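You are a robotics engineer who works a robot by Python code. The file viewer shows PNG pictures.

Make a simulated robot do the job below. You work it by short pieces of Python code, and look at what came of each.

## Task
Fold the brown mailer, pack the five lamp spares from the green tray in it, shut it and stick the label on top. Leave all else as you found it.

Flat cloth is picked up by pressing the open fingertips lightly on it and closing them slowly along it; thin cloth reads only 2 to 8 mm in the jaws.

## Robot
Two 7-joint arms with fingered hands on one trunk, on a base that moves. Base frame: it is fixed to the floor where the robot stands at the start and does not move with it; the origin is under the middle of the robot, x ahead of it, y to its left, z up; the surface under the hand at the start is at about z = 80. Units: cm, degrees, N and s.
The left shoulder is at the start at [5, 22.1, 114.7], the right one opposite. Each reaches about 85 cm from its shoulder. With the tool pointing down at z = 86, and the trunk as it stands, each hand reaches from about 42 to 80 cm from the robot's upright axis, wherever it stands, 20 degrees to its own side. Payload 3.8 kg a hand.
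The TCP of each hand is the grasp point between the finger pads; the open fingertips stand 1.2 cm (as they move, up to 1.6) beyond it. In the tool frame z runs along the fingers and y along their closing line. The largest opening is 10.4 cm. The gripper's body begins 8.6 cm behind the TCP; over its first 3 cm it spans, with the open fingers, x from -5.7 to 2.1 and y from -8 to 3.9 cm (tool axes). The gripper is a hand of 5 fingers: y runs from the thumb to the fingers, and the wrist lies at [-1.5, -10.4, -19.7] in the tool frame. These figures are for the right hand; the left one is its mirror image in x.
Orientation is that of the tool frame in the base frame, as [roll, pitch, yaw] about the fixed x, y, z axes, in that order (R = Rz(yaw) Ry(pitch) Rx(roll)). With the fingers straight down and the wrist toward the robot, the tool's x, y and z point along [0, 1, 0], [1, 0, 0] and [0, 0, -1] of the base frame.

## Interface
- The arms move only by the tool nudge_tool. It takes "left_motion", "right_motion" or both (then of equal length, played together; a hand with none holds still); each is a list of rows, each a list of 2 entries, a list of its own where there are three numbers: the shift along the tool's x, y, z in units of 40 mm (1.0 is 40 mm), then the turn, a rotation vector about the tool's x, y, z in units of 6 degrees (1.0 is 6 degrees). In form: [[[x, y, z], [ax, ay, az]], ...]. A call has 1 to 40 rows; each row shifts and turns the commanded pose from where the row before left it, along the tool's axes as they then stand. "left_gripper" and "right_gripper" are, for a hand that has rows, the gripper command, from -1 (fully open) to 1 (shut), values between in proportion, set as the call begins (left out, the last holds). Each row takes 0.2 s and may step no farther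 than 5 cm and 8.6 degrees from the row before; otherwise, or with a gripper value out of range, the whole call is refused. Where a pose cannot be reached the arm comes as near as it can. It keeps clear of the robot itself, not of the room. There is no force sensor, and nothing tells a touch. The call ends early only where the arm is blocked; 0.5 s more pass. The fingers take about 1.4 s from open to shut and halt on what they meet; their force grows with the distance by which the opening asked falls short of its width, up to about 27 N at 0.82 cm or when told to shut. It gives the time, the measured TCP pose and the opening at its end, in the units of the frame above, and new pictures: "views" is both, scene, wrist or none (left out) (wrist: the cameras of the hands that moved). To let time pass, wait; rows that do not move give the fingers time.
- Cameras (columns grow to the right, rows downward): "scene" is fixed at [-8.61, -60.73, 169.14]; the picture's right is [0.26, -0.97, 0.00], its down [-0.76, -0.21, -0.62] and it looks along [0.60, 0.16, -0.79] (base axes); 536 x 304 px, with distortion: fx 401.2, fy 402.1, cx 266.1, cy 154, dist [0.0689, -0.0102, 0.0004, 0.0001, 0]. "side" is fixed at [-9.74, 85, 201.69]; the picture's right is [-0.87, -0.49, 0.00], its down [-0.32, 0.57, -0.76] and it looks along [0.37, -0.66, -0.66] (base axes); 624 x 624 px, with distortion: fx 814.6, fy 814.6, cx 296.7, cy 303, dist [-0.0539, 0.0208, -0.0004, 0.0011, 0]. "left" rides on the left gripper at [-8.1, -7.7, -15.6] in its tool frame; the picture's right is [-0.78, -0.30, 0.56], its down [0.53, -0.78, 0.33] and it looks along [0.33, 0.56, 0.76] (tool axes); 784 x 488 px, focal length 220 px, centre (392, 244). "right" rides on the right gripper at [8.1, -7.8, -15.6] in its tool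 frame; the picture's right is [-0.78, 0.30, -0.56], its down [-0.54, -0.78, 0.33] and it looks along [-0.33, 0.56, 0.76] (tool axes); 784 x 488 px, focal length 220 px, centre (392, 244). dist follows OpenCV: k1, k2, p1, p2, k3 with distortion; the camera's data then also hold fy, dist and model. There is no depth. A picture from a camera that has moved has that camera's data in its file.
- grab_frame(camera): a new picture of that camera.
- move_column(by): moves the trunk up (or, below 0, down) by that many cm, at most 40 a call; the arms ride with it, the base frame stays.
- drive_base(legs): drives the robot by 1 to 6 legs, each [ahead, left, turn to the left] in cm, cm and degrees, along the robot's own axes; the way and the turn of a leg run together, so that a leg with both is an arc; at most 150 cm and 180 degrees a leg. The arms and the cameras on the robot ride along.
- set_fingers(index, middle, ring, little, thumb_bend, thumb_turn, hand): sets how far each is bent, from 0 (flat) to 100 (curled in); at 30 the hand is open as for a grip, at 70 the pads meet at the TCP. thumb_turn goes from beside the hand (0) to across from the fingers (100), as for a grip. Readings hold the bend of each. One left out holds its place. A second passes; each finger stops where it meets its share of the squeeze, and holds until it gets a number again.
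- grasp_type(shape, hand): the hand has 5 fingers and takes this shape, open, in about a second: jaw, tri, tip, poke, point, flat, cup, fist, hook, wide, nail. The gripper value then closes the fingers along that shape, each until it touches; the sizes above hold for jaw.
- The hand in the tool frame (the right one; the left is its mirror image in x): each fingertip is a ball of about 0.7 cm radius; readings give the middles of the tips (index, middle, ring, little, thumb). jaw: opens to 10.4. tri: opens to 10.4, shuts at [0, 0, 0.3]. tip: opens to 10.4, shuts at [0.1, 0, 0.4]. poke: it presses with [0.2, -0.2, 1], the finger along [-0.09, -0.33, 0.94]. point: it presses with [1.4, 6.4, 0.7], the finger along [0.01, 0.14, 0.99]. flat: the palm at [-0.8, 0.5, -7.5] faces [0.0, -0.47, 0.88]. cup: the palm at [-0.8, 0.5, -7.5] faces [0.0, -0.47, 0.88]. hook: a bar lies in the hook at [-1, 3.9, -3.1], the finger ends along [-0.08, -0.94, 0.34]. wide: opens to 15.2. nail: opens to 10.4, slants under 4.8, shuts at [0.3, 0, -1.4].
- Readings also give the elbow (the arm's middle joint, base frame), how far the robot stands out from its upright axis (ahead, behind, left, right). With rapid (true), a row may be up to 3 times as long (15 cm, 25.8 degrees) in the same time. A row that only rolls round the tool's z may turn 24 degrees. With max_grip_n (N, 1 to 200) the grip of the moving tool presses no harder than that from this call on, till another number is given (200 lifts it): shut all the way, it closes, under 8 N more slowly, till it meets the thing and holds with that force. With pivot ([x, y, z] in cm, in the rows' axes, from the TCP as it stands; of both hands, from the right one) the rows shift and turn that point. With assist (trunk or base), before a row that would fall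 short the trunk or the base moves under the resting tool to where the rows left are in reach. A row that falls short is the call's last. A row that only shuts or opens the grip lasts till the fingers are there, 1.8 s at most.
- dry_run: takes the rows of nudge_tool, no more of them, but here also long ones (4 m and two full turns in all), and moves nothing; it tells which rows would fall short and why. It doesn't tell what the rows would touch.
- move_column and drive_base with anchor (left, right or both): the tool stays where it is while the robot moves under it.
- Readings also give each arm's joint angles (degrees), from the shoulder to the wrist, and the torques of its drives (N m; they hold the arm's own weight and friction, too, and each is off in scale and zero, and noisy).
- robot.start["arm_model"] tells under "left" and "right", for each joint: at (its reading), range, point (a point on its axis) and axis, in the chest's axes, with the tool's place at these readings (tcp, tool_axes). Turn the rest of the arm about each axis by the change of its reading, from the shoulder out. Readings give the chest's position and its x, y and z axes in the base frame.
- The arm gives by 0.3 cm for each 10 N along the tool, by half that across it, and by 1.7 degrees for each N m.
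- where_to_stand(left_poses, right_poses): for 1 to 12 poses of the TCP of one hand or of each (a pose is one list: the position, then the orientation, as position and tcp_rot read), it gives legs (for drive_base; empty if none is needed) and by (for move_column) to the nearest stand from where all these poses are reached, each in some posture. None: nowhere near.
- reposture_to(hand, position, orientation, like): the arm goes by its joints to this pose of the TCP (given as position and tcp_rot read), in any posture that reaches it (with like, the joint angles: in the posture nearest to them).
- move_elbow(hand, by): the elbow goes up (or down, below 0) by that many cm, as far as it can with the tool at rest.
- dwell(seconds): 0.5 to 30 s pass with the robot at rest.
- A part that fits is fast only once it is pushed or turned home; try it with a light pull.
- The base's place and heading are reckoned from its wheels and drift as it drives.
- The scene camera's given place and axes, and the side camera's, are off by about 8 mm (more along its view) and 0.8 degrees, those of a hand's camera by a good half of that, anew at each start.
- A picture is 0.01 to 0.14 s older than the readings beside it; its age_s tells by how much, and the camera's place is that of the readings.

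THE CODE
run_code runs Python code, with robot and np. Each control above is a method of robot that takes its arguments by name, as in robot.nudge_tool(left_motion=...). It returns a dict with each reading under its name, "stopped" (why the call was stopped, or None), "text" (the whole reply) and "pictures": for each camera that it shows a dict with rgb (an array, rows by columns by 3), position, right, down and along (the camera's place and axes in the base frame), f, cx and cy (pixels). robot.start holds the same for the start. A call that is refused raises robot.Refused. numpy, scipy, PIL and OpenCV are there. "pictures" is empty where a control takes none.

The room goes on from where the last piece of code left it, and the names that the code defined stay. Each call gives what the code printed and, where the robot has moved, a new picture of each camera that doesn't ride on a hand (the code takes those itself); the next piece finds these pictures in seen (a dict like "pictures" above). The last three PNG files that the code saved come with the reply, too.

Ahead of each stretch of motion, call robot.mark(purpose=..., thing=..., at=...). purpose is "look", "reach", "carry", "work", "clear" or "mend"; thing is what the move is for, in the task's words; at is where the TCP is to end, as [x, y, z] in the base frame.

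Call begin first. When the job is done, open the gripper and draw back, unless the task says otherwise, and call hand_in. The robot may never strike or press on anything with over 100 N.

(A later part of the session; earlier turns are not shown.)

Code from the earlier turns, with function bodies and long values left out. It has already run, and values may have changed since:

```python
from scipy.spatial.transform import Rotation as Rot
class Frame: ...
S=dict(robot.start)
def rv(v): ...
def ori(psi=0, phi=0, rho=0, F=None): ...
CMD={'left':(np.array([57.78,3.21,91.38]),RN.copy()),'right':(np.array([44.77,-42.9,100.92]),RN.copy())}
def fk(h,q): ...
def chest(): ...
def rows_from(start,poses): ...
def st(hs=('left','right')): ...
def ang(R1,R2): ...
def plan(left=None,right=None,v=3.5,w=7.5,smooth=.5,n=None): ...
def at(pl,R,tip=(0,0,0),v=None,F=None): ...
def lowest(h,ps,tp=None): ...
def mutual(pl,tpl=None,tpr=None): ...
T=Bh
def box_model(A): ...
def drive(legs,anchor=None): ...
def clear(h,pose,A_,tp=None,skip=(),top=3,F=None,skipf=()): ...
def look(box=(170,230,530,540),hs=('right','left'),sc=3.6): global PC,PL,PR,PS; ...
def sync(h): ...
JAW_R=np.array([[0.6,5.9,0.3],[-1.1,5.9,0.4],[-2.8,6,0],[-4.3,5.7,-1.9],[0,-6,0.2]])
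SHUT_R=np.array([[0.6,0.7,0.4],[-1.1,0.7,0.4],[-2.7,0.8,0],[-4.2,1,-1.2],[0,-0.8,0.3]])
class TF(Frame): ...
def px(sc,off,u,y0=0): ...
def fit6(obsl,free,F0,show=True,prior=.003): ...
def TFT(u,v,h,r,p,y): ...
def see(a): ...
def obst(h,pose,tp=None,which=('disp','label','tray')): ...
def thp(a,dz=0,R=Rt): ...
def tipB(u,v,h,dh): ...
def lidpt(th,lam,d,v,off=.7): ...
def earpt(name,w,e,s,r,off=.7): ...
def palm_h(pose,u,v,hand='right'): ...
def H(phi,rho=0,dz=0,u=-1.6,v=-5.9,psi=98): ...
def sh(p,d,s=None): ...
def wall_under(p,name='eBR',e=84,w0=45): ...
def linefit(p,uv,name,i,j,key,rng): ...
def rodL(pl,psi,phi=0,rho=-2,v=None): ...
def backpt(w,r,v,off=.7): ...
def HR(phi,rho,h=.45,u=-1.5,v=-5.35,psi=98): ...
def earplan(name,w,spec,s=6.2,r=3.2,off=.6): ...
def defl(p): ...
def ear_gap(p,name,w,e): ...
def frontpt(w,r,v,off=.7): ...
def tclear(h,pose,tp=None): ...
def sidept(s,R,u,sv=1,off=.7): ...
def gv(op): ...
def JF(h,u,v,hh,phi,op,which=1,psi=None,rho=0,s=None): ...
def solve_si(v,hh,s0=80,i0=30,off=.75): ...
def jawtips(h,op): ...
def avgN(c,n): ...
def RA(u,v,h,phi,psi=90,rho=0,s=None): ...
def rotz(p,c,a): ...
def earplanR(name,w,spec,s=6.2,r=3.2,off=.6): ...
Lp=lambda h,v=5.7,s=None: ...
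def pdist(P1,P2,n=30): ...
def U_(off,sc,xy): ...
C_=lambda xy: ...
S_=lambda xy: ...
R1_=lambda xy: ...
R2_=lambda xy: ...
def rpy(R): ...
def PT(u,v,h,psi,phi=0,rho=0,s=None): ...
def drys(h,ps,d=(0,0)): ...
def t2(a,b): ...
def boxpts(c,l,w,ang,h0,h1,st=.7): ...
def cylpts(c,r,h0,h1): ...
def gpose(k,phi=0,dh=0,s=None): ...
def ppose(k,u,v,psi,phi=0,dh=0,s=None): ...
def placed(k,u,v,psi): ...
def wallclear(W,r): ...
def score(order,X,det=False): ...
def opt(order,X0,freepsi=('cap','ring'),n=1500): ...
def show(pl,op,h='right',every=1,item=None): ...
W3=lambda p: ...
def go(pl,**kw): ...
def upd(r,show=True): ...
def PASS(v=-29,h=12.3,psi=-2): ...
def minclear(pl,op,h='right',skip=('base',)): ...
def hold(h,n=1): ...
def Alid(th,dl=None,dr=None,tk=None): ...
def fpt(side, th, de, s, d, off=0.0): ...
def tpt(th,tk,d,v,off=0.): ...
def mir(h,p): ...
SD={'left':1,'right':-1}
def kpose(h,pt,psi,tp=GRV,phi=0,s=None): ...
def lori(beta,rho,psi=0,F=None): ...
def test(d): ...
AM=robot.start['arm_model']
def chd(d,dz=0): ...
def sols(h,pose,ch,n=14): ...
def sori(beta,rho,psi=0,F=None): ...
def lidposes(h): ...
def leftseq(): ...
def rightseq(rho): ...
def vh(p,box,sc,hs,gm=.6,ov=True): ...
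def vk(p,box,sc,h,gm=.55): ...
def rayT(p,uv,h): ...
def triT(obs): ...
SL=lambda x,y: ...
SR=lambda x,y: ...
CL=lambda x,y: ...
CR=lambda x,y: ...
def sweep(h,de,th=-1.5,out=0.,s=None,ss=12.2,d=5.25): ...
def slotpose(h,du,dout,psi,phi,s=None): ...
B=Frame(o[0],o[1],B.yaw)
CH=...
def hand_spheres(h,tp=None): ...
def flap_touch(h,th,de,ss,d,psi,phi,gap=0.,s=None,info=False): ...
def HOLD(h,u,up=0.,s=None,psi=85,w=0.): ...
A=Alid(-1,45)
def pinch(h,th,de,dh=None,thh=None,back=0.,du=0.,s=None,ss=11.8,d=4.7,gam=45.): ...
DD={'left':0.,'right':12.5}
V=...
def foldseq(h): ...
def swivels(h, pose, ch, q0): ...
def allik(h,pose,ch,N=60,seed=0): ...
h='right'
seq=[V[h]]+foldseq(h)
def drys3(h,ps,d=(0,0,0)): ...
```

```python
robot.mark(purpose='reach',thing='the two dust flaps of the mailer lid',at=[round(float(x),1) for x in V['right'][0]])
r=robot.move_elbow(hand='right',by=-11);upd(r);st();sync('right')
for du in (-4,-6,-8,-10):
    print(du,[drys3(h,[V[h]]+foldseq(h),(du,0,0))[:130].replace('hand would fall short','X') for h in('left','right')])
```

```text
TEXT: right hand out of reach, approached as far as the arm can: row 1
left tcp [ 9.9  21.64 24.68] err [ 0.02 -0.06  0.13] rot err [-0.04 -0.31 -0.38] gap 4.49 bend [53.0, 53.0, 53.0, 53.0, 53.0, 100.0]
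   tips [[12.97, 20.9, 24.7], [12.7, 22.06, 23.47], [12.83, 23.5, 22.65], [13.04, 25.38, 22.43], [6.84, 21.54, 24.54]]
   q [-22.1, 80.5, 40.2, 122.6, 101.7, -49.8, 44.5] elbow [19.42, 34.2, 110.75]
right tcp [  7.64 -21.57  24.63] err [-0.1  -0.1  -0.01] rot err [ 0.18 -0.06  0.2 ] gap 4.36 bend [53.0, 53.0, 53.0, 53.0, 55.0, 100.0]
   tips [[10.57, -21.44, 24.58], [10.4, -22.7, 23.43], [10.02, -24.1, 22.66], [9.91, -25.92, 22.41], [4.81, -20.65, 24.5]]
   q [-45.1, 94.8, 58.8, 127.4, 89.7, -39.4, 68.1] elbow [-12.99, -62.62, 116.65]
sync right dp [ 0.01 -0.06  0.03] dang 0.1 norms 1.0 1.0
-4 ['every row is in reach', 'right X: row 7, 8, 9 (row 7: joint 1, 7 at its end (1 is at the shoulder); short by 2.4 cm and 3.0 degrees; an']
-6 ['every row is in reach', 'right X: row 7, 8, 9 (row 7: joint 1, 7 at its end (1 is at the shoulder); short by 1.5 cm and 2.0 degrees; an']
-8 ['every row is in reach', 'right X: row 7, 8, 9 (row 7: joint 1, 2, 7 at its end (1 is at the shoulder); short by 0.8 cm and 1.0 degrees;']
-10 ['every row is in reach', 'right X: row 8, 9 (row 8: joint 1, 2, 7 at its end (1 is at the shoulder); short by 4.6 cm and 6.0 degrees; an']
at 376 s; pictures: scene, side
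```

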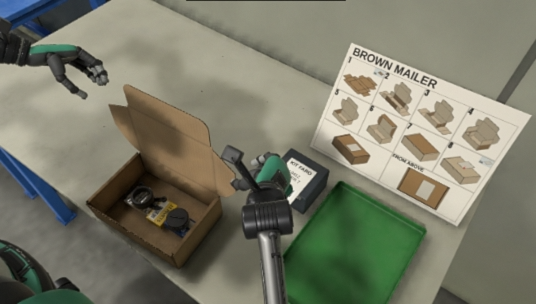

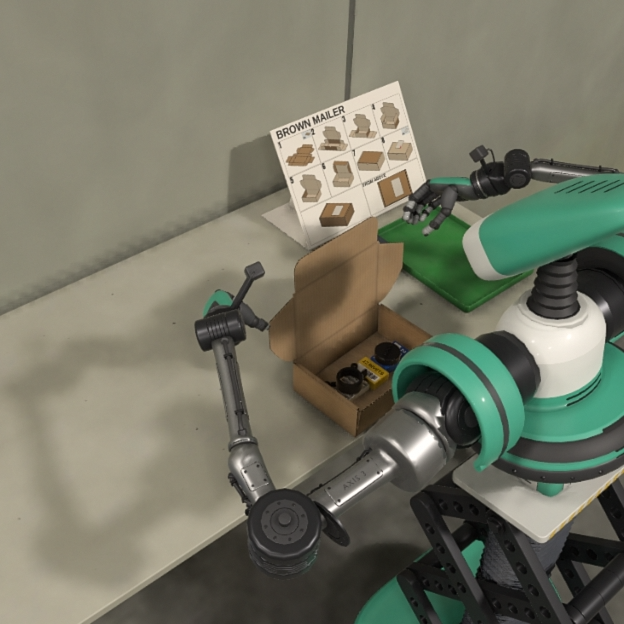

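```python
h='right';q0=np.array(S['right_joint angles']);c,Rc=chest()
def jpath(h,q0,q1,n=15):
    c,Rc=chest();o=[]
    for t in np.linspace(0,1,n):
        p,R,_,_=fk(h,q0*(1-t)+q1*t);o.append((Rc@p+c,Rc@R))
    return o
last=-9
for o in allik(h,V[h],chest(),250,1):
    if o[0]-last>1. and o[2]>2 and o[1][4]>0 and o[1][5]<0 and o[0]<116:
        last=o[0];ps=jpath(h,q0,o[1]);dv=np.array([B.l(p[0])-B.l(ps[0][0]) for p in ps]);k=np.linalg.norm(dv,axis=1).argmax()
        print(o,dv[k].round(1),round(max(ang(p[1],ps[0][1]) for p in ps),1),min(clear(h,p,A,jawtips(h,4.5),top=1)[0] for p in ps))
```

```text
(89.9, array([  33.,    9.,   14.,  127.,   45., -108.,   40.]), 7) [ -3.5 -17.   -3.8] 20.4 (4.1, 'dR', 'index')
(92.3, array([ 29.,  30.,   8., 128.,  59., -92.,  52.]), 16) [ -2.3 -12.7  -2.1] 15.2 (4.7, 'dR', 'middle')
(94.1, array([ 28.,  38.,   5., 127.,  63., -87.,  56.]), 17) [ -1.9 -11.6  -2.1] 14.2 (4.5, 'dR', 'thumb')
(97.9, array([ 27.,  50.,   1., 127.,  69., -76.,  60.]), 17) [-1.1 -9.3 -1.3] 11.5 (4.4, 'dR', 'thumb')
(99.1, array([ 27.,  53.,   0., 127.,  71., -74.,  61.]), 17) [-1.1 -8.8 -1.2] 10.8 (4.5, 'dR', 'thumb')
(101.4, array([ 27.,  59.,  -2., 128.,  74., -69.,  63.]), 16) [-1.  -7.3 -0.8] 9.1 (4.3, 'dR', 'middle')
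(104.2, array([ 28.,  66.,  -6., 127.,  77., -63.,  65.]), 17) [-0.6 -6.4 -0.8] 8.2 (4.5, 'dR', 'index')
(108.6, array([ 33.,  75., -14., 127.,  81., -54.,  67.]), 17) [-0.2 -4.8 -0.3] 6.2 (4.5, 'dR', 'thumb')
(110.2, array([ 37.,  79., -19., 127.,  83., -51.,  67.]), 17) [-0.1 -4.2 -0.2] 5.3 (4.7, 'dR', 'middle')
(111.3, array([ 42.,  81., -25., 127.,  84., -49.,  68.]), 17) [-0.1 -3.8 -0.2] 5.1 (4.7, 'dR', 'middle')
(112.4, array([ 50.,  83., -34., 127.,  85., -47.,  68.]), 17) [-0.1 -3.5 -0.2] 4.7 (4.6, 'dR', 'thumb')
(113.7, array([ 68.,  85., -53., 127.,  86., -44.,  68.]), 17) [ 0.  -3.3 -0.2] 4.4 (4.6, 'dR', 'thumb')
(114.8, array([ 92.,  86., -77., 128.,  87., -42.,  68.]), 16) [-0.1 -2.9  0.1] 3.9 (4.7, 'dR', 'middle')
(115.9, array([ 123.,   86., -109.,  128.,   88.,  -40.,   69.]), 16) [-0.1 -2.8  0.1] 4.5 (4.7, 'dR', 'middle')
at 376 s; pictures: none, as the robot has not moved
```

```python
robot.mark(purpose='reach',thing='the two dust flaps of the mailer lid',at=[round(float(x),1) for x in V['right'][0]])
r=robot.reposture_to(hand='right',position=[float(x) for x in V['right'][0]],orientation=[float(x) for x in Rot.from_matrix(V['right'][1]).as_euler('xyz',degrees=True)],like=[29.,68.,-8.,127.,78.,-61.,65.])
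upd(r);CMD['right']=V['right'][:2];sync('right');st()
for du in (-4,-6,-8,-10):
    print(du,[drys3(h,[V[h]]+foldseq(h),(du,0,0))[:130].replace('hand would fall short','X') for h in('left','right')])
```

```text
sync right dp [ 0.02 -0.06  0.03] dang 0.03 norms 1.0 1.0
left tcp [ 9.9  21.65 24.68] err [ 0.02 -0.05  0.13] rot err [-0.04 -0.31 -0.38] gap 4.49 bend [53.0, 53.0, 53.0, 53.0, 53.0, 100.0]
   tips [[12.97, 20.91, 24.7], [12.7, 22.07, 23.47], [12.83, 23.51, 22.65], [13.03, 25.39, 22.43], [6.83, 21.55, 24.54]]
   q [-21.2, 80.4, 38.6, 122.5, 101.4, -49.6, 44.4] elbow [19.52, 34.14, 111.13]
right tcp [  7.73 -21.6   24.54] err [-0.04 -0.09 -0.13] rot err [-0.11  0.33  0.07] gap 4.36 bend [53.0, 53.0, 53.0, 53.0, 55.0, 100.0]
   tips [[10.65, -21.48, 24.47], [10.47, -22.75, 23.32], [10.08, -24.15, 22.57], [9.97, -25.98, 22.33], [4.89, -20.68, 24.42]]
   q [-35.3, 95.8, 47.8, 127.2, 89.8, -38.0, 68.3] elbow [-12.99, -63.05, 117.5]
-4 ['every row is in reach', 'right X: row 7, 8, 9 (row 7: joint 1, 7 at its end (1 is at the shoulder); short by 2.6 cm and 3.0 degrees; an']
-6 ['every row is in reach', 'right X: row 7, 8, 9 (row 7: joint 1, 7 at its end (1 is at the shoulder); short by 1.7 cm and 2.0 degrees; an']
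-8 ['every row is in reach', 'right X: row 7, 8, 9 (row 7: joint 1, 2, 7 at its end (1 is at the shoulder); short by 1.0 cm and 1.0 degrees;']
-10 ['every row is in reach', 'right X: row 8, 9 (row 8: joint 1, 2, 7 at its end (1 is at the shoulder); short by 4.7 cm and 6.0 degrees; an']
at 379 s; pictures: scene, side
```

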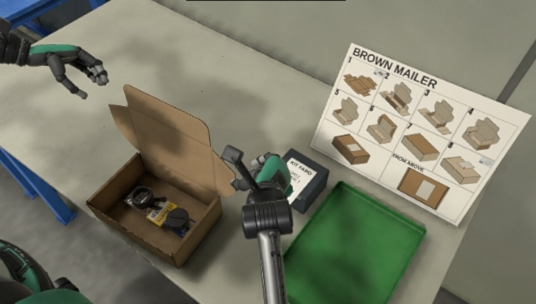

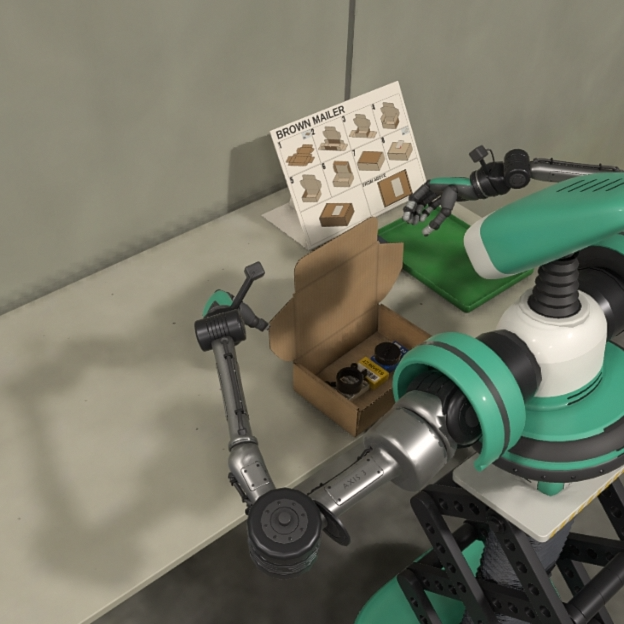

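```python
print(r['text'])
h='right'
for du in (0,-4,-7,-9):
    print(du,drys3(h,[V[h]]+foldseq(h)[:5],(du,0,0))[:300])
```

```text
time_s: 379.0
left_position: [48.43, -4.88, 104.68]
left_tcp_rot: [-176.9, 45.0, 75.7]
left_finger_gap: 4.49
left_shape: jaw
left_bend: [53.0, 53.0, 53.0, 53.0, 53.0, 100.0]
left_fingertips: [[-0.61, 3.07, 0.41], [1.09, 2.84, 0.47], [2.69, 2.99, 0.02], [4.17, 3.19, -1.16], [0.1, -3.06, 0.27]]
left_joint angles: [-21.2, 80.4, 38.6, 122.5, 101.4, -49.6, 44.4]
left_joint torques: [5.25, 9.83, 8.46, 0.99, 0.08, 1.35, 0.04]
left_elbow: [19.52, 34.14, 111.13]
right_position: [34.34, -45.83, 104.54]
right_tcp_rot: [-176.2, -44.2, 58.8]
right_finger_gap: 4.36
right_shape: jaw
right_bend: [53.0, 53.0, 53.0, 53.0, 55.0, 100.0]
right_fingertips: [[0.58, 2.83, 0.48], [-1.13, 2.98, 0.4], [-2.7, 2.94, -0.07], [-4.15, 3.23, -1.17], [0.03, -2.96, 0.39]]
right_joint angles: [-35.3, 95.8, 47.8, 127.2, 89.8, -38.0, 68.3]
right_joint torques: [9.06, 7.11, 7.77, -1.47, -0.03, 0.56, -0.09]
right_elbow: [-12.99, -63.05, 117.5]
trunk travel left (down, up): [-22.5, 23.1]
robot x, y, heading: [-4.06, -11.79, -21.2]
stands out: [54.4, 37.8, 58.1, 57.9]
chest position: [-3.08, -11.95, 115.59]
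chest axes: [[0.9243, -0.3558, -0.1382], [0.3592, 0.9332, 0.0], [0.129, -0.0496, 0.9904]]
0 every row is in reach
-4 every row is in reach
-7 every row is in reach
-9 every row is in reach
at 379 s; pictures: scene, side
```

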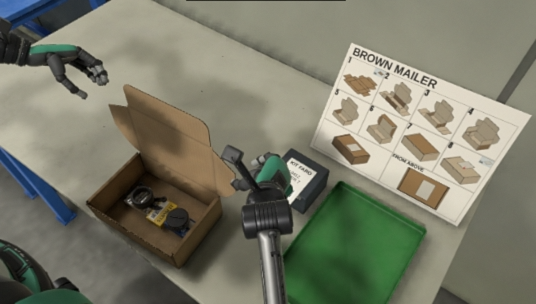

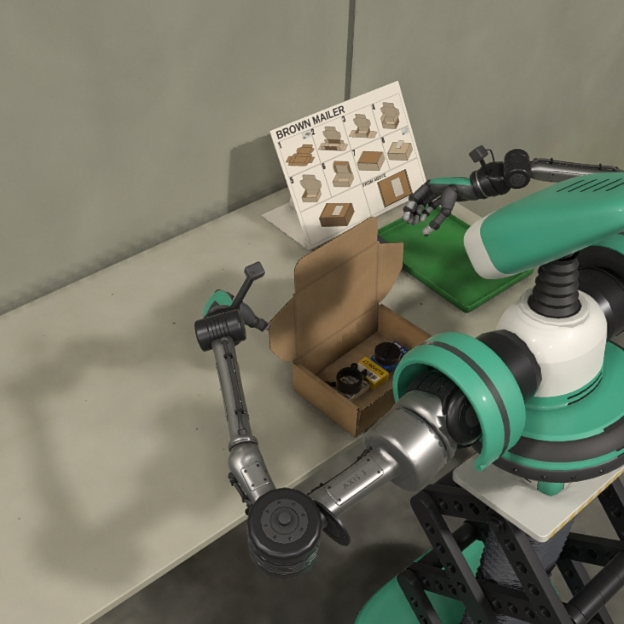

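```python
import re
def short(t):
    if 'every row' in t: return 'OK'
    m=re.search(r'row ([\d, ]+) \(row \d+: (.*?)(\(1 is.*?\))?; short by ([\d.]+) cm and ([\d.]+)',t)
    return 'X%s j%s %s/%s'%(m.group(1)[:2],re.sub('[a-z ]','',m.group(2)),m.group(4),m.group(5)) if m else t[:80]
def fs2(h,dh1,dh2,th2,gam=45,the=50):
    return [pinch(h,-2.5,DD[h],gam=gam)]+[pinch(h,-2.5,de,dh,du=du,gam=gam) for de,dh,du in((20,32,1.5),(45,45,2.6),(70,min(57,dh1),3),(99,dh1,3))]+[pinch(h,-2.5+(the+2.5)*t,99,dh1+(dh2-dh1)*t,-2.5+(th2+2.5)*t,du=3,gam=gam) for t in(.33,.66,1.)]
for du,dz in ((-8,0),(-12,0),(-8,-5),(-12,-5)):
    for dh1,dh2,th2 in((68,68,14),(68,68,0),(68,68,-15),(60,55,14),(60,55,0),(60,55,-15),(60,55,30)):
        print(du,dz,dh1,dh2,th2,[short(drys3(h,[V[h]]+fs2(h,dh1,dh2,th2),(du,0,dz))) for h in('left','right')])
```

```text
-8 0 68 68 14 ['OK', 'X7, j1,2,7 1.1/2.0']
-8 0 68 68 0 ['OK', 'X8, j1,2,7 3.1/1.0']
-8 0 68 68 -15 ['OK', 'OK']
-8 0 60 55 14 ['OK', 'X8, j1,7 1.9/3.0']
-8 0 60 55 0 ['OK', 'X9 j1,7 1.7/1.0']
-8 0 60 55 -15 ['OK', 'OK']
-8 0 60 55 30 ['OK', 'X8, j1,7 4.0/11.0']
-12 0 68 68 14 ['OK', 'X6, j1,2 0.3/1.0']
-12 0 68 68 0 ['OK', 'X6, j1,2 0.3/1.0']
-12 0 68 68 -15 ['OK', 'X6, j1,2 0.3/1.0']
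-12 0 60 55 14 ['OK', 'X8, j1,7 1.1/2.0']
-12 0 60 55 0 ['OK', 'OK']
-12 0 60 55 -15 ['OK', 'OK']
-12 0 60 55 30 ['OK', 'X8, j1,7 3.5/9.0']
-8 -5 68 68 14 ['OK', 'X8, j1,7 2.5/4.0']
-8 -5 68 68 0 ['OK', 'X9 j1,7 3.4/1.0']
-8 -5 68 68 -15 ['OK', 'OK']
-8 -5 60 55 14 ['X9 j1,4,7 3.8/6.0', 'X9 j1,7 2.7/4.0']
-8 -5 60 55 0 ['X9 j4,7 0.7/0.0', 'OK']
-8 -5 60 55 -15 ['OK', 'OK']
-8 -5 60 55 30 ['X8 j4 0.8/2.0', 'X8, j1,7 1.7/5.0']
-12 -5 68 68 14 ['OK', 'X8, j1,7 1.2/2.0']
-12 -5 68 68 0 ['OK', 'X9 j1,7 1.2/1.0']
-12 -5 68 68 -15 ['OK', 'OK']
-12 -5 60 55 14 ['OK', 'X9 j1,7 1.8/3.0']
-12 -5 60 55 0 ['OK', 'OK']
-12 -5 60 55 -15 ['OK', 'OK']
-12 -5 60 55 30 ['OK', 'X8, j1,7 1.1/3.0']
at 379 s; pictures: scene, side
```

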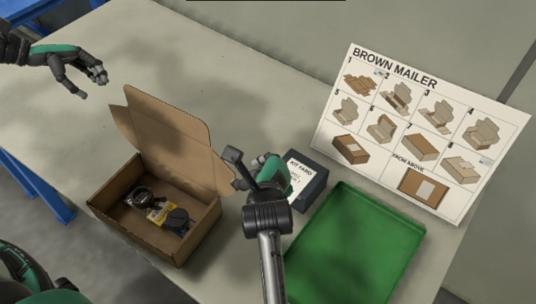

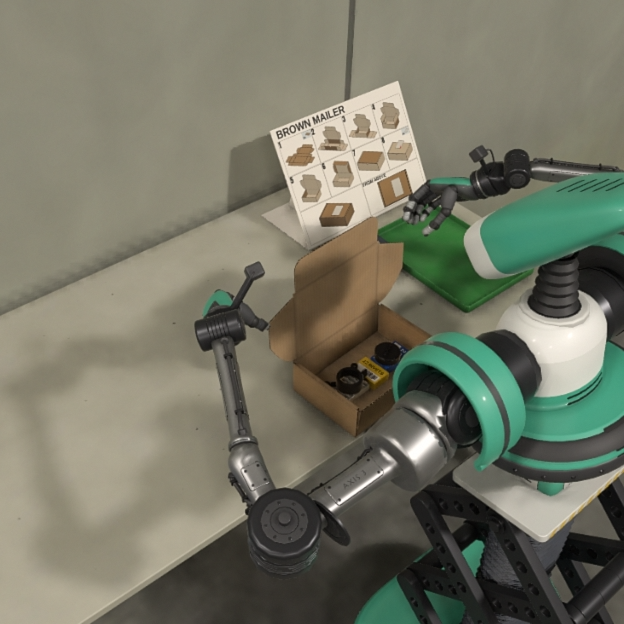

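```python
def drym(h,segs):
    # segs: list of (poses,d) ; emulates anchored base moves between them
    ps=[]
    for pp,d in segs:
        dw=T.R@np.array([d[0],d[1],d[2] if len(d)>2 else 0.]);ps+=[(p[0]-dw,p[1]) for p in pp]
    r=robot.dry_run(**{h+'_motion':rows_from(CMD[h],ps)})
    return ' | '.join(l for l in r['text'].split('\n') if 'fingertips' not in l)
h='right';res=[]
for roll in (0,20,40,-20):
  for dd in ((0,0,0),(-3,0,0),(-6,0,0),(0,0,-5),(-3,-2,-5),(-6,-2,-5),(0,-5,-8)):
    X=(V[h][0]+B.R@np.array(dd,float),V[h][1]@rv([0,0,roll]))
    print(roll,dd,short(drym(h,[([X],(0,0)),([X,V[h]]+foldseq(h),(-9,0))])),clear(h,X,A,jawtips(h,4.5),top=1))
```

```text
0 (0, 0, 0) X9, j1,2,7 0.7/1.0 [(4.7, 'dR', 'thumb')]
0 (-3, 0, 0) X9, j1,2,7 0.7/1.0 [(4.1, 'dR', 'index')]
0 (-6, 0, 0) X9, j1,2,7 0.7/1.0 [(5.2, 'dR', 'index')]
0 (0, 0, -5) X9, j1,2,7 0.7/1.0 [(3.4, 'dR', 'thumb')]
0 (-3, -2, -5) OK [(4.6, 'dR', 'index')]
0 (-6, -2, -5) OK [(5.6, 'dR', 'index')]
0 (0, -5, -8) X9, j1,2,7 0.7/1.0 [(7.4, 'dR', 'thumb')]
20 (0, 0, 0) X9, j1,2,7 0.7/1.0 [(4.7, 'dR', 'thumb')]
20 (-3, 0, 0) X9, j1,2,7 0.7/1.0 [(4.2, 'dR', 'index')]
20 (-6, 0, 0) X9, j1,2,7 0.7/1.0 [(5.4, 'dR', 'index')]
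20 (0, 0, -5) X9, j1,2,7 0.7/1.0 [(2.8, 'dR', 'thumb')]
20 (-3, -2, -5) X9, j1,2,7 0.7/1.0 [(5.3, 'dR', 'index')]
20 (-6, -2, -5) X9, j1,2,7 0.7/1.0 [(6.2, 'dR', 'index')]
20 (0, -5, -8) X9, j1,2,7 0.7/1.0 [(6.6, 'dR', 'thumb')]
40 (0, 0, 0) X9, j1,2,7 0.7/1.0 [(4.7, 'dR', 'index')]
40 (-3, 0, 0) X9, j1,2,7 0.7/1.0 [(4.5, 'dR', 'index')]
40 (-6, 0, 0) X9, j1,2,7 0.7/1.0 [(5.8, 'dR', 'index')]
40 (0, 0, -5) X9, j1,2,7 0.7/1.0 [(1.9, 'dR', 'thumb')]
40 (-3, -2, -5) X9, j1,2,7 0.7/1.0 [(5.5, 'dR', 'thumb')]
40 (-6, -2, -5) X9, j1,2,7 0.7/1.0 [(7.0, 'dR', 'index')]
40 (0, -5, -8) X9, j1,2,7 0.7/1.0 [(5.9, 'dR', 'thumb')]
-20 (0, 0, 0) X9, j1,2,7 0.7/1.0 [(4.7, 'dR', 'thumb')]
-20 (-3, 0, 0) OK [(4.1, 'dR', 'middle')]
-20 (-6, 0, 0) OK [(5.2, 'dR', 'middle')]
-20 (0, 0, -5) X5, j2,5 0.6/13.0 [(2.8, 'dR', 'index')]
-20 (-3, -2, -5) OK [(3.9, 'dR', 'index')]
-20 (-6, -2, -5) OK [(5.1, 'dR', 'index')]
-20 (0, -5, -8) OK [(7.2, 'dR', 'index')]
at 379 s; pictures: scene, side
```

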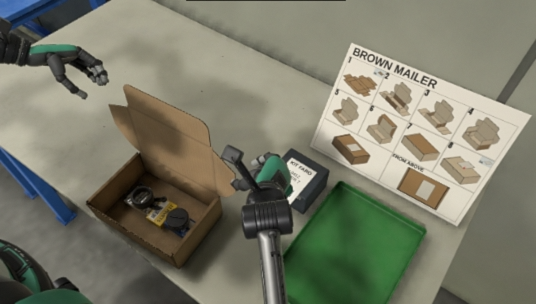

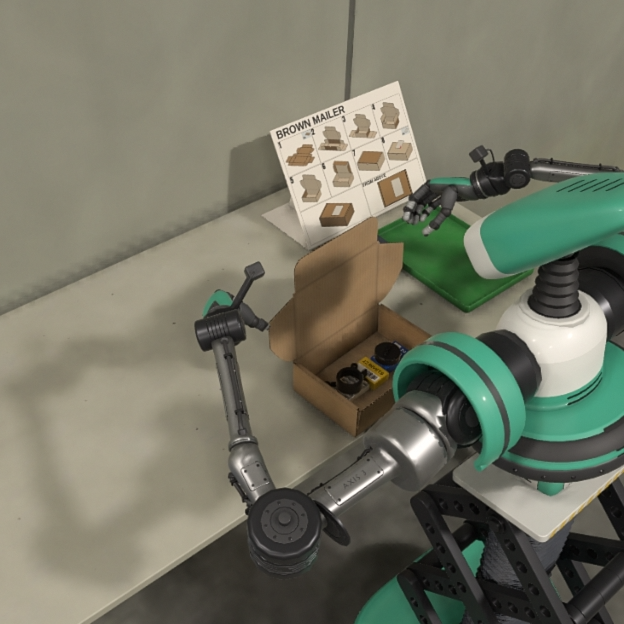

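```python
h='right';X=(V[h][0]+B.R@np.array((-4,-1.5,-4.)),V[h][1]@rv([0,0,-20]))
pl=plan(right=[X],v=2.2,w=6)
t=drym(h,[(pl[h],(0,0)),([X,V[h]]+foldseq(h),(-9,0))]);print(len(pl[h]),t)
if 'every row' in t:
    robot.mark(purpose='reach',thing='the two dust flaps of the mailer lid',at=[round(float(x),1) for x in X[0]])
    go(pl);st()
    for du in (-5,-7,-9,-11):
        print(du,[short(drys3(h,[CMD[h],V[h]]+foldseq(h),(du,0,0))) for h in('left','right')])
```

```text
6 every row is in reach
left tcp [ 9.91 21.65 24.68] err [ 0.03 -0.05  0.13] rot err [-0.04 -0.31 -0.38] gap 4.49 bend [53.0, 53.0, 53.0, 53.0, 53.0, 100.0]
   tips [[12.98, 20.91, 24.7], [12.71, 22.07, 23.47], [12.84, 23.52, 22.65], [13.04, 25.4, 22.43], [6.84, 21.55, 24.54]]
   q [-21.2, 80.4, 38.6, 122.5, 101.4, -49.6, 44.4] elbow [19.52, 34.14, 111.13]
right tcp [  3.77 -23.05  20.55] err [ 0.03 -0.09 -0.09] rot err [0.06 0.03 0.17] gap 4.36 bend [53.0, 53.0, 53.0, 53.0, 55.0, 100.0]
   tips [[6.51, -22.2, 21.16], [6.92, -23.48, 20.1], [7.08, -24.94, 19.37], [7.47, -26.74, 19.23], [0.92, -22.86, 19.7]]
   q [-37.5, 79.3, 42.0, 130.1, 103.6, -30.8, 24.2] elbow [-18.66, -60.73, 110.67]
-5 ['OK', 'OK']
-7 ['OK', 'OK']
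-9 ['OK', 'OK']
-11 ['OK', 'OK']
at 381 s; pictures: scene, side
```

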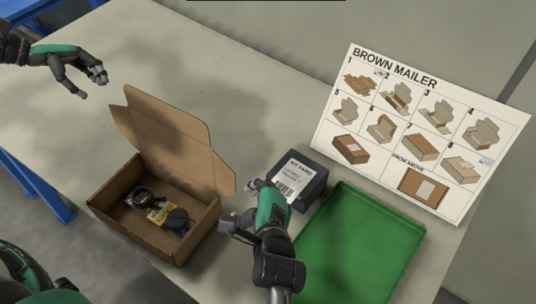

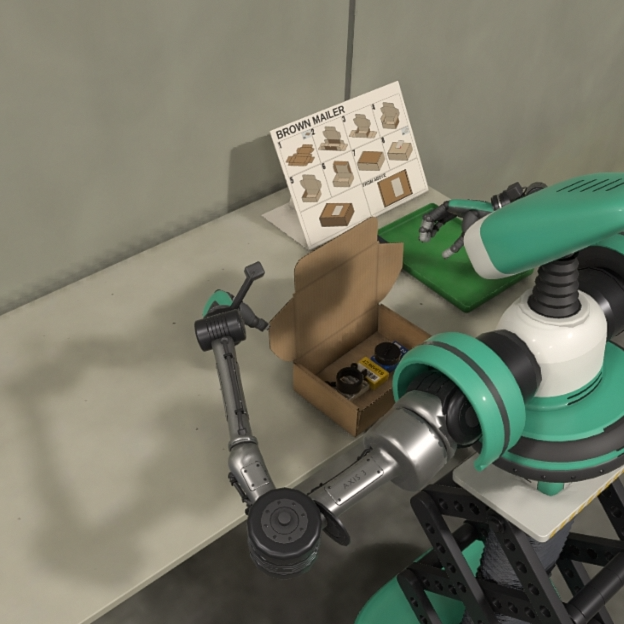

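```python
B0=B
B3=Frame(*B.w((3,0,0))[:2],B.yaw)
print(JAW_R,SHUT_R,CH)
for u in (-8,-7,-6,-4):
    print('HOLD u',u,[(th,clear('right',HOLD('right',u,-1.),Alid(th,90,90,0),'shut',top=1,skip=('sR','iR','eFR','eBR','front','base'))[0]) for th in (35,40,45,50,55)])
```

```text
[[ 0.6  5.9  0.3]
 [-1.1  5.9  0.4]
 [-2.8  6.   0. ]
 [-4.3  5.7 -1.9]
 [ 0.  -6.   0.2]] [[ 0.6  0.7  0.4]
 [-1.1  0.7  0.4]
 [-2.7  0.8  0. ]
 [-4.2  1.  -1.2]
 [ 0.  -0.8  0.3]] {'index': [((1.0, 2.6, -7.6), 0.9), ((0.7, 1.95, -3.15), 0.8), ((0.62, 1.15, -1.0), 0.75), ((0.6, 0.45, 0.4), 0.7)], 'middle': [((-1.1, 3.3, -7.8), 0.9), ((-1.15, 3.3, -2.95), 0.8), ((-1.1, 1.6, -0.7), 0.75), ((-1.1, 0.45, 0.4), 0.7)], 'ring': [((-2.9, 2.9, -7.9), 0.85), ((-2.85, 2.95, -3.3), 0.78), ((-2.75, 1.5, -1.05), 0.72), ((-2.7, 0.6, 0), 0.7)], 'little': [((-4.7, 2.1, -8.2), 0.85), ((-4.7, 2.35, -4.6), 0.75), ((-4.4, 1.4, -2.5), 0.7), ((-4.2, 0.8, -1.2), 0.68)], 'thumb': [((0.5, -2.9, -8.5), 1.5), ((0.4, -3.1, -6), 1.4), ((0.2, -3, -3.2), 1.0), ((0, -1.55, -0.8), 0.78), ((0, -0.4, 0.3), 0.7)]}
HOLD u -8 [(35, (0.9, 'dR', 'little')), (40, (0.3, 'dR', 'ring')), (45, (-0.5, 'dR', 'ring')), (50, (-0.7, 'dR', 'little')), (55, (-0.7, 'dR', 'little'))]
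HOLD u -7 [(35, (0.4, 'dR', 'little')), (40, (-0.4, 'dR', 'ring')), (45, (-0.8, 'dR', 'ring')), (50, (-0.8, 'dR', 'ring')), (55, (-0.8, 'dR', 'ring'))]
HOLD u -6 [(35, (-0.2, 'dR', 'ring')), (40, (-0.8, 'dR', 'ring')), (45, (-0.8, 'dR', 'ring')), (50, (-0.8, 'dR', 'ring')), (55, (-0.8, 'dR', 'ring'))]
HOLD u -4 [(35, (-0.8, 'dR', 'ring')), (40, (-0.8, 'dR', 'middle')), (45, (-0.8, 'dR', 'middle')), (50, (-0.8, 'dR', 'middle')), (55, (-0.8, 'dR', 'middle'))]
at 381 s; pictures: none, as the robot has not moved
```

```python
def tuckpose(h,th,tk,d,v,op,phi,psi=0,off=0.,s=None,F=None):
    F=F or B
    return at(tpt(th,tk,d,v,.72+off),ori(psi,phi,0,F),jawtips(h,op)[4],s,F)
B=B3
try:
    for thh in (14,22,30):
        p=pinch('left',50,93,68,thh)
        print('left thh',thh,[(tk,clear('left',p,Alid(50,93,93,tk),'shut',top=1,skip=[k for k in box_model(A) if k!='tuck'])[0][0]) for tk in(30,40,50,60,70)],clear('left',p,Alid(50,93,93,0),'shut',top=3,skip=('dL',)))
    for op in (5.5,6.5,7.5):
      for phi in (-10,0,10):
        print(op,phi,[(tk,clear('right',tuckpose('right',50,tk,4.6,3,op,phi),Alid(50,90,90,tk),jawtips('right',op),top=1,skipf=('thumb',))[0][:2]) for tk in (0,50,90,105)], clear('right',tuckpose('right',50,105,4.6,3,op,phi),Alid(50,90,90,105),jawtips('right',op),top=1,skipf=('index','middle','ring','little')))
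finally:
    B=B0
```

```text
left thh 14 [(30, 1.5), (40, 0.5), (50, -0.3), (60, -1.0), (70, -1.3)] [(0.9, 'sL', 'little'), (1.0, 'sL', 'ring'), (1.2, 'iL', 'ring')]
left thh 22 [(30, 2.8), (40, 1.8), (50, 0.8), (60, 0.0), (70, -0.7)] [(0.7, 'sL', 'little'), (0.9, 'sL', 'ring'), (1.0, 'iL', 'ring')]
left thh 30 [(30, 4.1), (40, 3.0), (50, 2.0), (60, 1.1), (70, 0.3)] [(0.6, 'sL', 'little'), (0.8, 'sL', 'ring'), (0.9, 'eFL', 'little')]
5.5 -10 [(0, (3.6, 'lid')), (50, (-0.2, 'lid')), (90, (-0.7, 'lid')), (105, (-0.8, 'lid'))] [(0.2, 'tuck', 'thumb')]
5.5 0 [(0, (4.6, 'lid')), (50, (0.8, 'lid')), (90, (-0.6, 'lid')), (105, (-0.6, 'lid'))] [(0.2, 'tuck', 'thumb')]
5.5 10 [(0, (5.5, 'lid')), (50, (1.6, 'lid')), (90, (0.0, 'lid')), (105, (-0.0, 'lid'))] [(0.2, 'tuck', 'thumb')]
6.5 -10 [(0, (4.1, 'lid')), (50, (0.2, 'lid')), (90, (-0.6, 'lid')), (105, (-0.6, 'lid'))] [(0.2, 'tuck', 'thumb')]
6.5 0 [(0, (5.2, 'lid')), (50, (1.4, 'lid')), (90, (-0.2, 'lid')), (105, (-0.3, 'lid'))] [(0.2, 'tuck', 'thumb')]
6.5 10 [(0, (6.2, 'lid')), (50, (2.4, 'lid')), (90, (0.8, 'lid')), (105, (0.7, 'lid'))] [(0.2, 'tuck', 'thumb')]
7.5 -10 [(0, (4.6, 'lid')), (50, (0.7, 'lid')), (90, (-0.6, 'lid')), (105, (-0.6, 'lid'))] [(0.2, 'tuck', 'thumb')]
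7.5 0 [(0, (5.9, 'lid')), (50, (2.0, 'lid')), (90, (0.4, 'lid')), (105, (0.4, 'lid'))] [(0.2, 'tuck', 'thumb')]
7.5 10 [(0, (7.0, 'lid')), (50, (3.2, 'lid')), (90, (1.6, 'lid')), (105, (1.5, 'lid'))] [(0.2, 'tuck', 'thumb')]
at 381 s; pictures: none, as the robot has not moved
```

```python
def lidrot(pose,dth,F=None):
    # pose carried with the lid by dth degrees about its hinge
    F=F or B;c=F.w(box_model(A)['lid'][:2].mean(0));Rr=F.R@rv([0,-dth,0])@F.R.T
    return (c+Rr@(pose[0]-c),Rr@pose[1])
def tz(p,d,s=None):
    q=(p[0]+p[1]@np.array(d,float),p[1]);return q if s is None else q+(s,)
def BACK(h,v=4,hh=5.8,off=0.,psi=105,phi=35,s=None): return at((9.0+.75+off,v,hh),ori(-SD[h]*psi,phi),mir(h,(0.6,.45,.4)),s)
def fs3(h,thh): return foldseq(h)[:5]+[pinch(h,-2.5+52.5*t,99-5*t,68,-2.5+(thh+2.5)*t,du=3) for t in(.33,.66,1.)]
seqL=[CMD['left']]+fs3('left',28);seqR=[CMD['right'],V['right']]+fs3('right',10)
B=B3
try:
    eL=seqL[-1];eR=seqR[-1]
    seqL+=[sh(tz(eL,(0,0,-5)),(0,1,0)),sh(tz(eL,(0,0,-5)),(2,8,2)),at((8,19,12),ori(-80,25)),at((13,14,9),ori(-105,35)),BACK('left',off=1.5),BACK('left')]
    t0=tuckpose('right',50,0,4.6,3,7.5,5)
    seqR+=[tz(eR,(0,0,-6)),sh(tz(eR,(0,0,-6)),(0,-7,8)),at((-5,-10,27),ori(20,5)),sh(t0,(0,0,3))]+[tuckpose('right',50,tk,4.6,3,7.5,5) for tk in(0,30,60,105)]
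    t1=tuckpose('right',50,105,4.6,3,7.5,-2);seqR+=[t1,lidrot(t1,11),lidrot(t1,22),at((-8,0,8.5),ori(0,0))]
    seqR+=[at((-5,-10,22),ori(30,20)),at((-4,-30,20),sori(60,-60,0,T),F=T),at((2,-33,10),sori(10,0,0,T),F=T),at((10,-33,7.7),sori(10,0,0,T),F=T),at((6,-28,14),sori(15,0,0,T),F=T),at((-4,-1.9,11.7),sori(24,0))]
    print([clear('left',BACK('left',psi=ps,phi=ph),Alid(50,90,90,0),'shut',top=3) for ps in(90,105,120) for ph in (35,)],lowest('left',[BACK('left')],'shut'))
finally:
    B=B0
print(len(seqL),len(seqR))
for du in (-6,-8,-10,-12):
    print(du,short(drys3('left',seqL,(du,0,0))),short(drys3('right',seqR[:-6],(du,0,0))),short(drys3('right',seqR,(du,0,0))))
```

```text
[[(-0.1, 'lid', 'thumb'), (-0.1, 'back', 'thumb'), (-0.1, 'lid', 'index')], [(-0.0, 'lid', 'index'), (0.0, 'back', 'index'), (1.0, 'back', 'thumb')], [(0.0, 'lid', 'index'), (0.1, 'back', 'index'), (1.1, 'back', 'thumb')]] [(4.7, 'thumb')]
15 28
-6 X11 j4 7.2/0.0 X11 j4 1.9/0.0 X11 j4 1.9/0.0
-8 X11 j4 4.8/0.0 X11 j4 0.5/0.0 X11 j4 0.5/0.0
-10 X11 j4 1.0/0.0 X12 j4 8.6/0.0 X12 j4 8.6/0.0
-12 X13 j 3.8/13.0 X12 j4 4.9/0.0 X12 j4 4.9/0.0
at 381 s; pictures: scene, side
```

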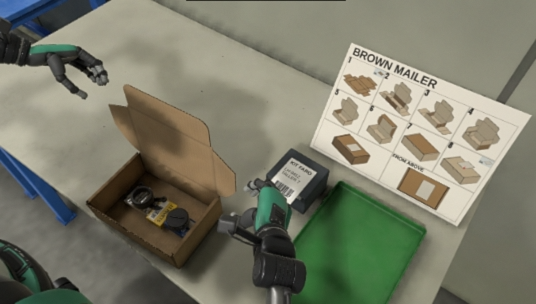

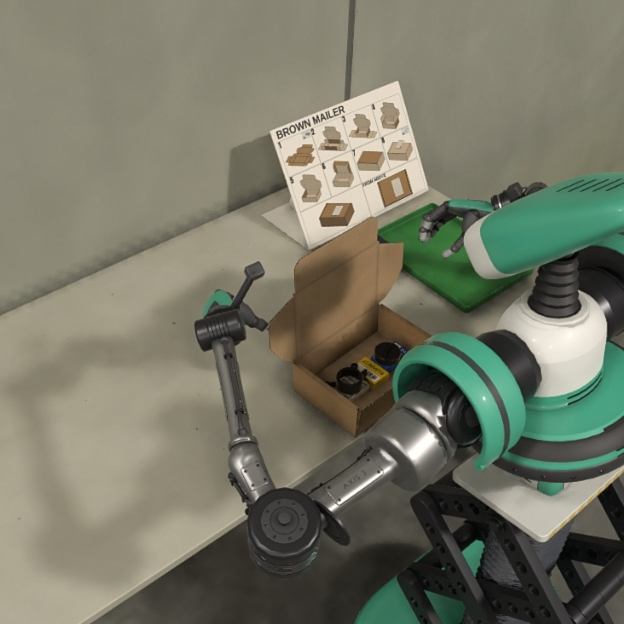

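```python
def fs4(h,thh,DU,the=50): return [pinch(h,-2.5,DD[h])]+[pinch(h,-2.5,de,dh,du=DU*k) for de,dh,k in((20,32,.25),(45,45,.5),(70,57,.75),(99,68,1))]+[pinch(h,-2.5+(the+2.5)*t,99-5*t,68,-2.5+(thh+2.5)*t,du=DU) for t in(.33,.66,1.)]
def yawed(p,a,d=(0,0,0),s=None):
    q=(p[0]+B.R@np.array(d,float),rv([0,0,a])@p[1]);return q if s is None else q+(s,)
def seqs(DU):
    global B
    seqL=[CMD['left']]+fs4('left',28,DU);seqR=[CMD['right'],V['right']]+fs4('right',10,DU)
    B=Frame(*B0.w((DU,0,0))[:2],B0.yaw)
    try:
        eL=seqL[-1];eR=seqR[-1]
        seqL+=[yawed(tz(eL,(0,0,-4.5)),-10,(0,0,0)),yawed(tz(eL,(0,0,-4.5)),-25,(0,8,2)),at((4,20,12),ori(-70,35)),at((12,14,9),ori(-95,40)),BACK('left',off=1.5,psi=100,phi=45),BACK('left',psi=100,phi=45)]
        t0=tuckpose('right',50,0,4.6,3,7.5,5)
        seqR+=[yawed(tz(eR,(0,0,-4.5)),10),yawed(tz(eR,(0,0,-4.5)),25,(0,-8,3)),at((-3,-16,24),ori(30,15)),sh(t0,(0,0,3))]+[tuckpose('right',50,tk,4.6,3,7.5,5) for tk in(0,30,60,105)]
        t1=tuckpose('right',50,105,4.6,3,7.5,-2);seqR+=[t1,lidrot(t1,11),lidrot(t1,22),at((-8,0,8.5),ori(0,0))]
        seqR+=[at((-5,-10,22),ori(30,20)),at((-4,-30,20),sori(60,-60,0,T),F=T),at((2,-33,10),sori(10,0,0,T),F=T),at((10,-33,7.7),sori(10,0,0,T),F=T),at((6,-28,14),sori(15,0,0,T),F=T),at((-4,-1.9,11.7),sori(24,0))]
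    finally: B=B0
    return seqL,seqR
for DU in (5,7):
  seqL,seqR=seqs(DU)
  for du in (-6,-8,-10):
    print(DU,du,short(drys3('left',seqL,(du,0,0))),short(drys3('right',seqR[:-6],(du,0,0))),short(drys3('right',seqR,(du,0,0))))
```

```text
5 -6 X11 j4 8.3/14.0 X11 j4 0.6/1.0 X11 j4 0.6/1.0
5 -8 X11 j4 6.7/11.0 X12 j4 7.1/12.0 X12 j4 7.1/12.0
5 -10 X11 j4 3.8/7.0 OK X24 j6,7 0.4/5.0
7 -6 X11 j4 6.7/12.0 X12 j4 7.0/12.0 X12 j4 7.0/12.0
7 -8 X11 j4 3.8/7.0 OK OK
7 -10 X13 j 3.3/8.0 OK X24 j6,7 0.4/5.0
at 381 s; pictures: scene, side
```

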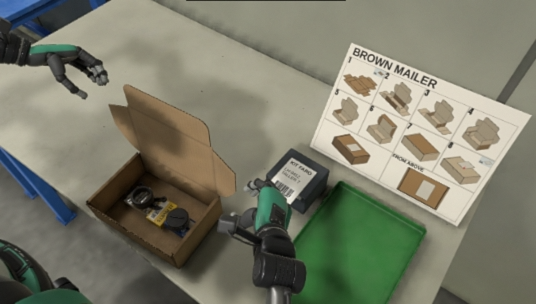

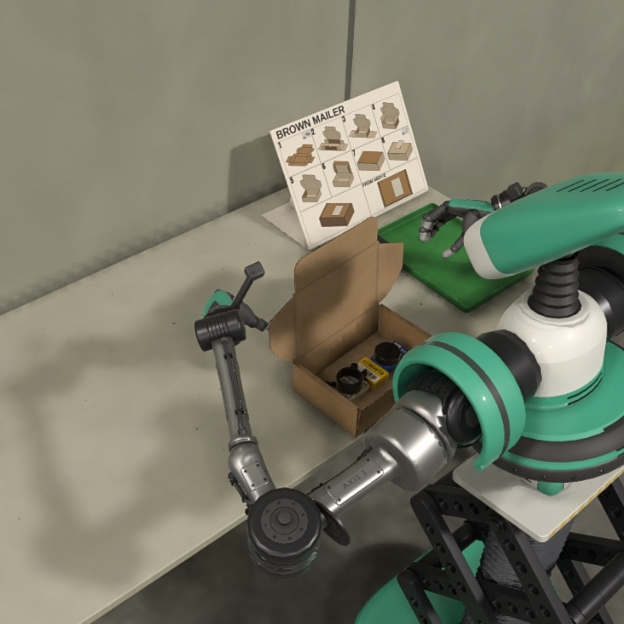

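```python
for q4 in (2,60,130,140,144):
    q=np.array([30,60,0,q4,0,0,0.]);_,_,pts,_=fk('left',q);print(q4,np.linalg.norm(pts[5]-pts[1]).round(1),np.linalg.norm(pts[6]-pts[1]).round(1))
def wr(h,p): return p[0]+p[1]@mir(h,(-1.5,-10.4,-19.7))
def shoulder(h,d=(0,0)):
    c,Rc=chd(d);return c+Rc@np.array([3.97,SD[h]*22.1,0])
for h in('left','right'):
    q=S[h+'_joint angles'];p,R,pts,_=fk(h,q);print(h,'joint5/6 pts in tool',(R.T@(pts[5]-p)).round(1),(R.T@(pts[6]-p)).round(1),T.l(shoulder(h)))
seqL,seqR=seqs(7)
for i,p in enumerate(seqL): print(i+1,T.l(p[0]).round(1),T.l(wr('left',p)).round(1),np.linalg.norm(wr('left',p)-shoulder('left',(-8,0))).round(1))
for i,p in enumerate(seqR): print(i+1,T.l(p[0]).round(1),T.l(wr('right',p)).round(1),np.linalg.norm(wr('right',p)-shoulder('right',(-8,0))).round(1))
```

```text
2 62.1 67.6
60 56.7 61.6
130 31.7 34.9
140 27.0 29.9
144 25.0 27.9
left joint5/6 pts in tool [  1.5 -10.4 -19.7] [  1.5  -7.1 -15.3] [-42.9    9.11  35.04]
right joint5/6 pts in tool [ -1.5 -10.4 -19.7] [ -1.5  -7.1 -15.3] [-42.83 -35.09  35.04]
1 [-1.3 12.2 24.5] [-12.4  26.3  37.9] 42.2
2 [-1.1  7.3 19.6] [-12.2  21.3  32.9] 40.6
3 [-1.1  6.9 19.7] [-17.8  12.7  33.3] 33.3
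4 [-1.   5.8 19.8] [-18.6   7.5  33.4] 32.4
5 [-0.2  4.1 19.8] [-17.8   2.   33.5] 33.9
6 [ 1.5  1.9 19.8] [-15.3  -3.6  33.4] 37.8
7 [-2.   1.7 18. ] [-20.9  -4.   28.4] 33.4
8 [-4.7  1.6 15.2] [-25.1  -4.2  22.1] 31.8
9 [-6.5  1.6 11.7] [-27.9  -4.3  14.7] 33.6
10 [-10.7   2.4  13.1] [-32.8   0.3  16.1] 27.7
11 [-11.4  10.4  15.1] [-33.3  14.   18.1] 24.9
12 [-0.1 10.6 12. ] [-7.1 29.2 22.2] 49.9
13 [8.4 5.3 9. ] [ 9.9 26.  17.4] 65.5
14 [ 9.2 -4.1  5.8] [12.5 16.9 12.3] 67.8
15 [ 7.7 -4.3  5.8] [11.  16.8 12.3] 66.4
1 [ -3.6 -32.8  20.6] [-14.5 -48.9  31.6] 39.0
2 [  0.3 -31.   24.6] [-11.4 -44.4  38.1] 40.6
3 [  0.7 -26.1  19.6] [-11.  -39.5  33.1] 40.2
4 [  1.8 -25.8  19.7] [-13.7 -34.4  33.3] 37.2
5 [  1.7 -24.7  19.8] [-15.3 -29.4  33.4] 36.0
6 [  2.2 -22.9  19.8] [-15.5 -23.8  33.5] 37.1
7 [  3.4 -20.3  19.8] [-14.1 -17.8  33.4] 40.6
8 [  0.  -20.8  18. ] [-18.4 -18.4  30.4] 36.8
9 [ -2.7 -21.2  15.3] [-21.9 -18.8  26.3] 34.3
10 [ -4.5 -21.5  11.8] [-24.5 -19.2  21.3] 33.7
11 [ -7.8 -22.9  14.4] [-27.9 -24.2  24. ] 27.7
12 [ -7.1 -30.9  17.4] [-26.2 -37.3  27. ] 26.0
13 [ -3.9 -25.9  24. ] [-15.4 -35.8  40.3] 35.8
14 [-4.5 -6.8 25.3] [-16.4  -9.4  44.1] 43.9
15 [-4.5 -6.8 22.3] [-16.4  -9.4  41.1] 43.4
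16 [-5.9 -7.  20.4] [-17.8  -9.5  39.1] 42.0
17 [-6.1 -7.  17.9] [-18.   -9.5  36.7] 41.6
18 [-4.2 -6.8 14.9] [-16.1  -9.4  33.6] 43.3
19 [-4.1 -6.8 14.4] [-13.7  -9.1  34.4] 45.3
20 [-5.2 -6.9 12.2] [-18.4  -9.6  30.1] 41.6
21 [-5.9 -7.   9.9] [-22.2  -9.9  24.9] 39.4
22 [-10.3 -10.4   8.5] [-20.5 -12.8  28.2] 38.3
23 [ -6.4 -20.1  22. ] [-19.1 -30.8  37. ] 32.1
24 [ -4. -30.  20.] [ -0.6 -46.3  34.9] 51.5
25 [  2. -33.  10.] [-15.6 -31.5  23.7] 37.2
26 [ 10.  -33.    7.7] [ -7.6 -31.5  21.4] 45.5
27 [  6. -28.  14.] [-10.3 -26.5  29.1] 41.8
28 [ -6.1 -11.9  11.7] [-20.  -11.6  29.2] 39.2
at 381 s; pictures: none, as the robot has not moved
```

```python
def BACK(h,v=4,hh=5.8,off=0.,psi=105,phi=35,rho=0,s=None): return at((9.0+.75+off,v,hh),ori(-SD[h]*psi,phi,-SD[h]*rho),mir(h,(0.6,.45,.4)),s)
DU=6;B=Frame(*B0.w((DU,0,0))[:2],B0.yaw)
try:
    t1=tuckpose('right',50,105,4.6,3,7.5,-2);RR_=[tuckpose('right',50,tk,4.6,3,7.5,5) for tk in(30,60,105)]+[t1,lidrot(t1,11),lidrot(t1,22)]
    for psi in (70,85,100):
      for phi in (15,30):
        for rho in (-15,0,15):
            p=BACK('left',psi=psi,phi=phi,rho=rho)
            print(psi,phi,rho,B.l(wr('left',p)).round(0),np.linalg.norm(wr('left',p)-shoulder('left',(-9,0))).round(1),clear('left',p,Alid(50,90,90,0),'shut',top=3),mutual({'left':[p]*6,'right':RR_},'shut',jawtips('right',7.5)))
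finally: B=B0
```

```text
70 15 -15 [ 1. 18. 22.] 50.1 [(-1.0, 'lid', 'thumb'), (-0.8, 'back', 'thumb'), (-0.4, 'lid', 'index')] (1.7, 3, 'palm', 'index')
70 15 0 [ 6. 19. 22.] 54.7 [(-0.8, 'lid', 'thumb'), (-0.8, 'back', 'thumb'), (0.0, 'lid', 'index')] (4.0, 3, 'palm', 'index')
70 15 15 [11. 21. 21.] 59.7 [(-0.4, 'lid', 'thumb'), (-0.3, 'back', 'thumb'), (0.2, 'back', 'index')] (6.3, 3, 'palm', 'index')
70 30 -15 [ 0. 21. 18.] 50.0 [(-1.4, 'lid', 'thumb'), (-0.8, 'back', 'thumb'), (-0.5, 'back', 'index')] (2.2, 3, 'palm', 'index')
70 30 0 [ 5. 23. 18.] 54.6 [(-1.1, 'lid', 'thumb'), (-0.8, 'back', 'thumb'), (-0.1, 'lid', 'index')] (4.3, 3, 'palm', 'index')
70 30 15 [10. 24. 17.] 59.7 [(-0.7, 'lid', 'thumb'), (-0.7, 'back', 'thumb'), (0.2, 'back', 'index')] (6.4, 3, 'palm', 'index')
85 15 -15 [ 5. 19. 22.] 53.6 [(-0.7, 'back', 'thumb'), (-0.7, 'lid', 'thumb'), (-0.5, 'back', 'index')] (2.3, 3, 'palm', 'index')
85 15 0 [10. 20. 22.] 58.7 [(-0.1, 'lid', 'thumb'), (-0.0, 'lid', 'index'), (-0.0, 'back', 'thumb')] (4.4, 3, 'palm', 'index')
85 15 15 [16. 20. 21.] 64.0 [(0.2, 'back', 'index'), (0.3, 'lid', 'index'), (0.6, 'lid', 'thumb')] (6.5, 3, 'palm', 'middle')
85 30 -15 [ 5. 23. 18.] 54.5 [(-1.1, 'lid', 'thumb'), (-0.9, 'back', 'thumb'), (-0.5, 'back', 'index')] (3.1, 3, 'palm', 'index')
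85 30 0 [10. 24. 18.] 59.5 [(-0.5, 'lid', 'thumb'), (-0.4, 'back', 'thumb'), (-0.1, 'lid', 'index')] (5.0, 3, 'palm', 'index')
85 30 15 [15. 23. 17.] 64.7 [(0.2, 'back', 'index'), (0.3, 'lid', 'index'), (0.6, 'lid', 'thumb')] (7.0, 3, 'index', 'index')
100 15 -15 [ 9. 20. 22.] 57.6 [(-0.6, 'back', 'index'), (-0.6, 'lid', 'index'), (0.1, 'lid', 'thumb')] (2.7, 3, 'palm', 'index')
100 15 0 [15. 19. 22.] 62.7 [(-0.1, 'lid', 'index'), (-0.1, 'back', 'index'), (0.8, 'lid', 'thumb')] (4.6, 3, 'palm', 'index')
100 15 15 [20. 18. 21.] 67.9 [(0.2, 'back', 'index'), (0.2, 'lid', 'index'), (0.9, 'back', 'thumb')] (6.5, 3, 'palm', 'middle')
100 30 -15 [10. 24. 18.] 59.3 [(-0.5, 'back', 'index'), (-0.5, 'lid', 'index'), (-0.3, 'back', 'thumb')] (3.9, 3, 'index', 'index')
100 30 0 [15. 23. 18.] 64.3 [(-0.1, 'lid', 'index'), (-0.0, 'back', 'index'), (0.8, 'lid', 'thumb')] (5.6, 3, 'index', 'index')
100 30 15 [20. 21. 17.] 69.4 [(0.2, 'back', 'index'), (0.3, 'lid', 'index'), (0.9, 'back', 'thumb')] (7.2, 3, 'index', 'index')
at 381 s; pictures: none, as the robot has not moved
```

```python
robot.mark(purpose='reach',thing='the two dust flaps of the mailer lid',at=[round(float(x),1) for x in CMD['right'][0]])
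r=drive([[-9,0,0]],anchor='both');print(r['stopped'])
sync('left');sync('right');st()
look(box=(200,170,500,460),sc=4.2)
```

```text
base [-12.3, -8.48, -21.0] in T [-56.67 -13.09   0.  ]
None
sync left dp [0.02 0.06 0.12] dang 0.11 norms 1.0 1.0
sync right dp [ 0.02  0.01 -0.  ] dang 0.17 norms 1.0 1.0
left tcp [ 9.99 21.8  24.66] err [ 0.09  0.05 -0.01] rot err [-0.01  0.09  0.06] gap 4.49 bend [53.0, 53.0, 53.0, 53.0, 53.0, 100.0]
   tips [[13.07, 21.08, 24.67], [12.78, 22.23, 23.43], [12.9, 23.68, 22.61], [13.09, 25.56, 22.39], [6.92, 21.68, 24.53]]
   q [-31.3, 107.1, 36.4, 103.5, 126.6, -32.8, 30.3] elbow [17.97, 33.01, 121.39]
right tcp [  3.83 -23.02  20.57] err [ 0.07 -0.07 -0.07] rot err [-0.    0.05 -0.08] gap 4.36 bend [53.0, 53.0, 53.0, 53.0, 55.0, 100.0]
   tips [[6.57, -22.18, 21.18], [6.98, -23.46, 20.12], [7.14, -24.92, 19.39], [7.52, -26.72, 19.25], [0.97, -22.83, 19.72]]
   q [-44.6, 103.7, 42.8, 111.4, 134.9, -19.0, 3.2] elbow [-18.05, -59.65, 118.54]
at 383 s; pictures: scene, side, hc.png, side.png
```

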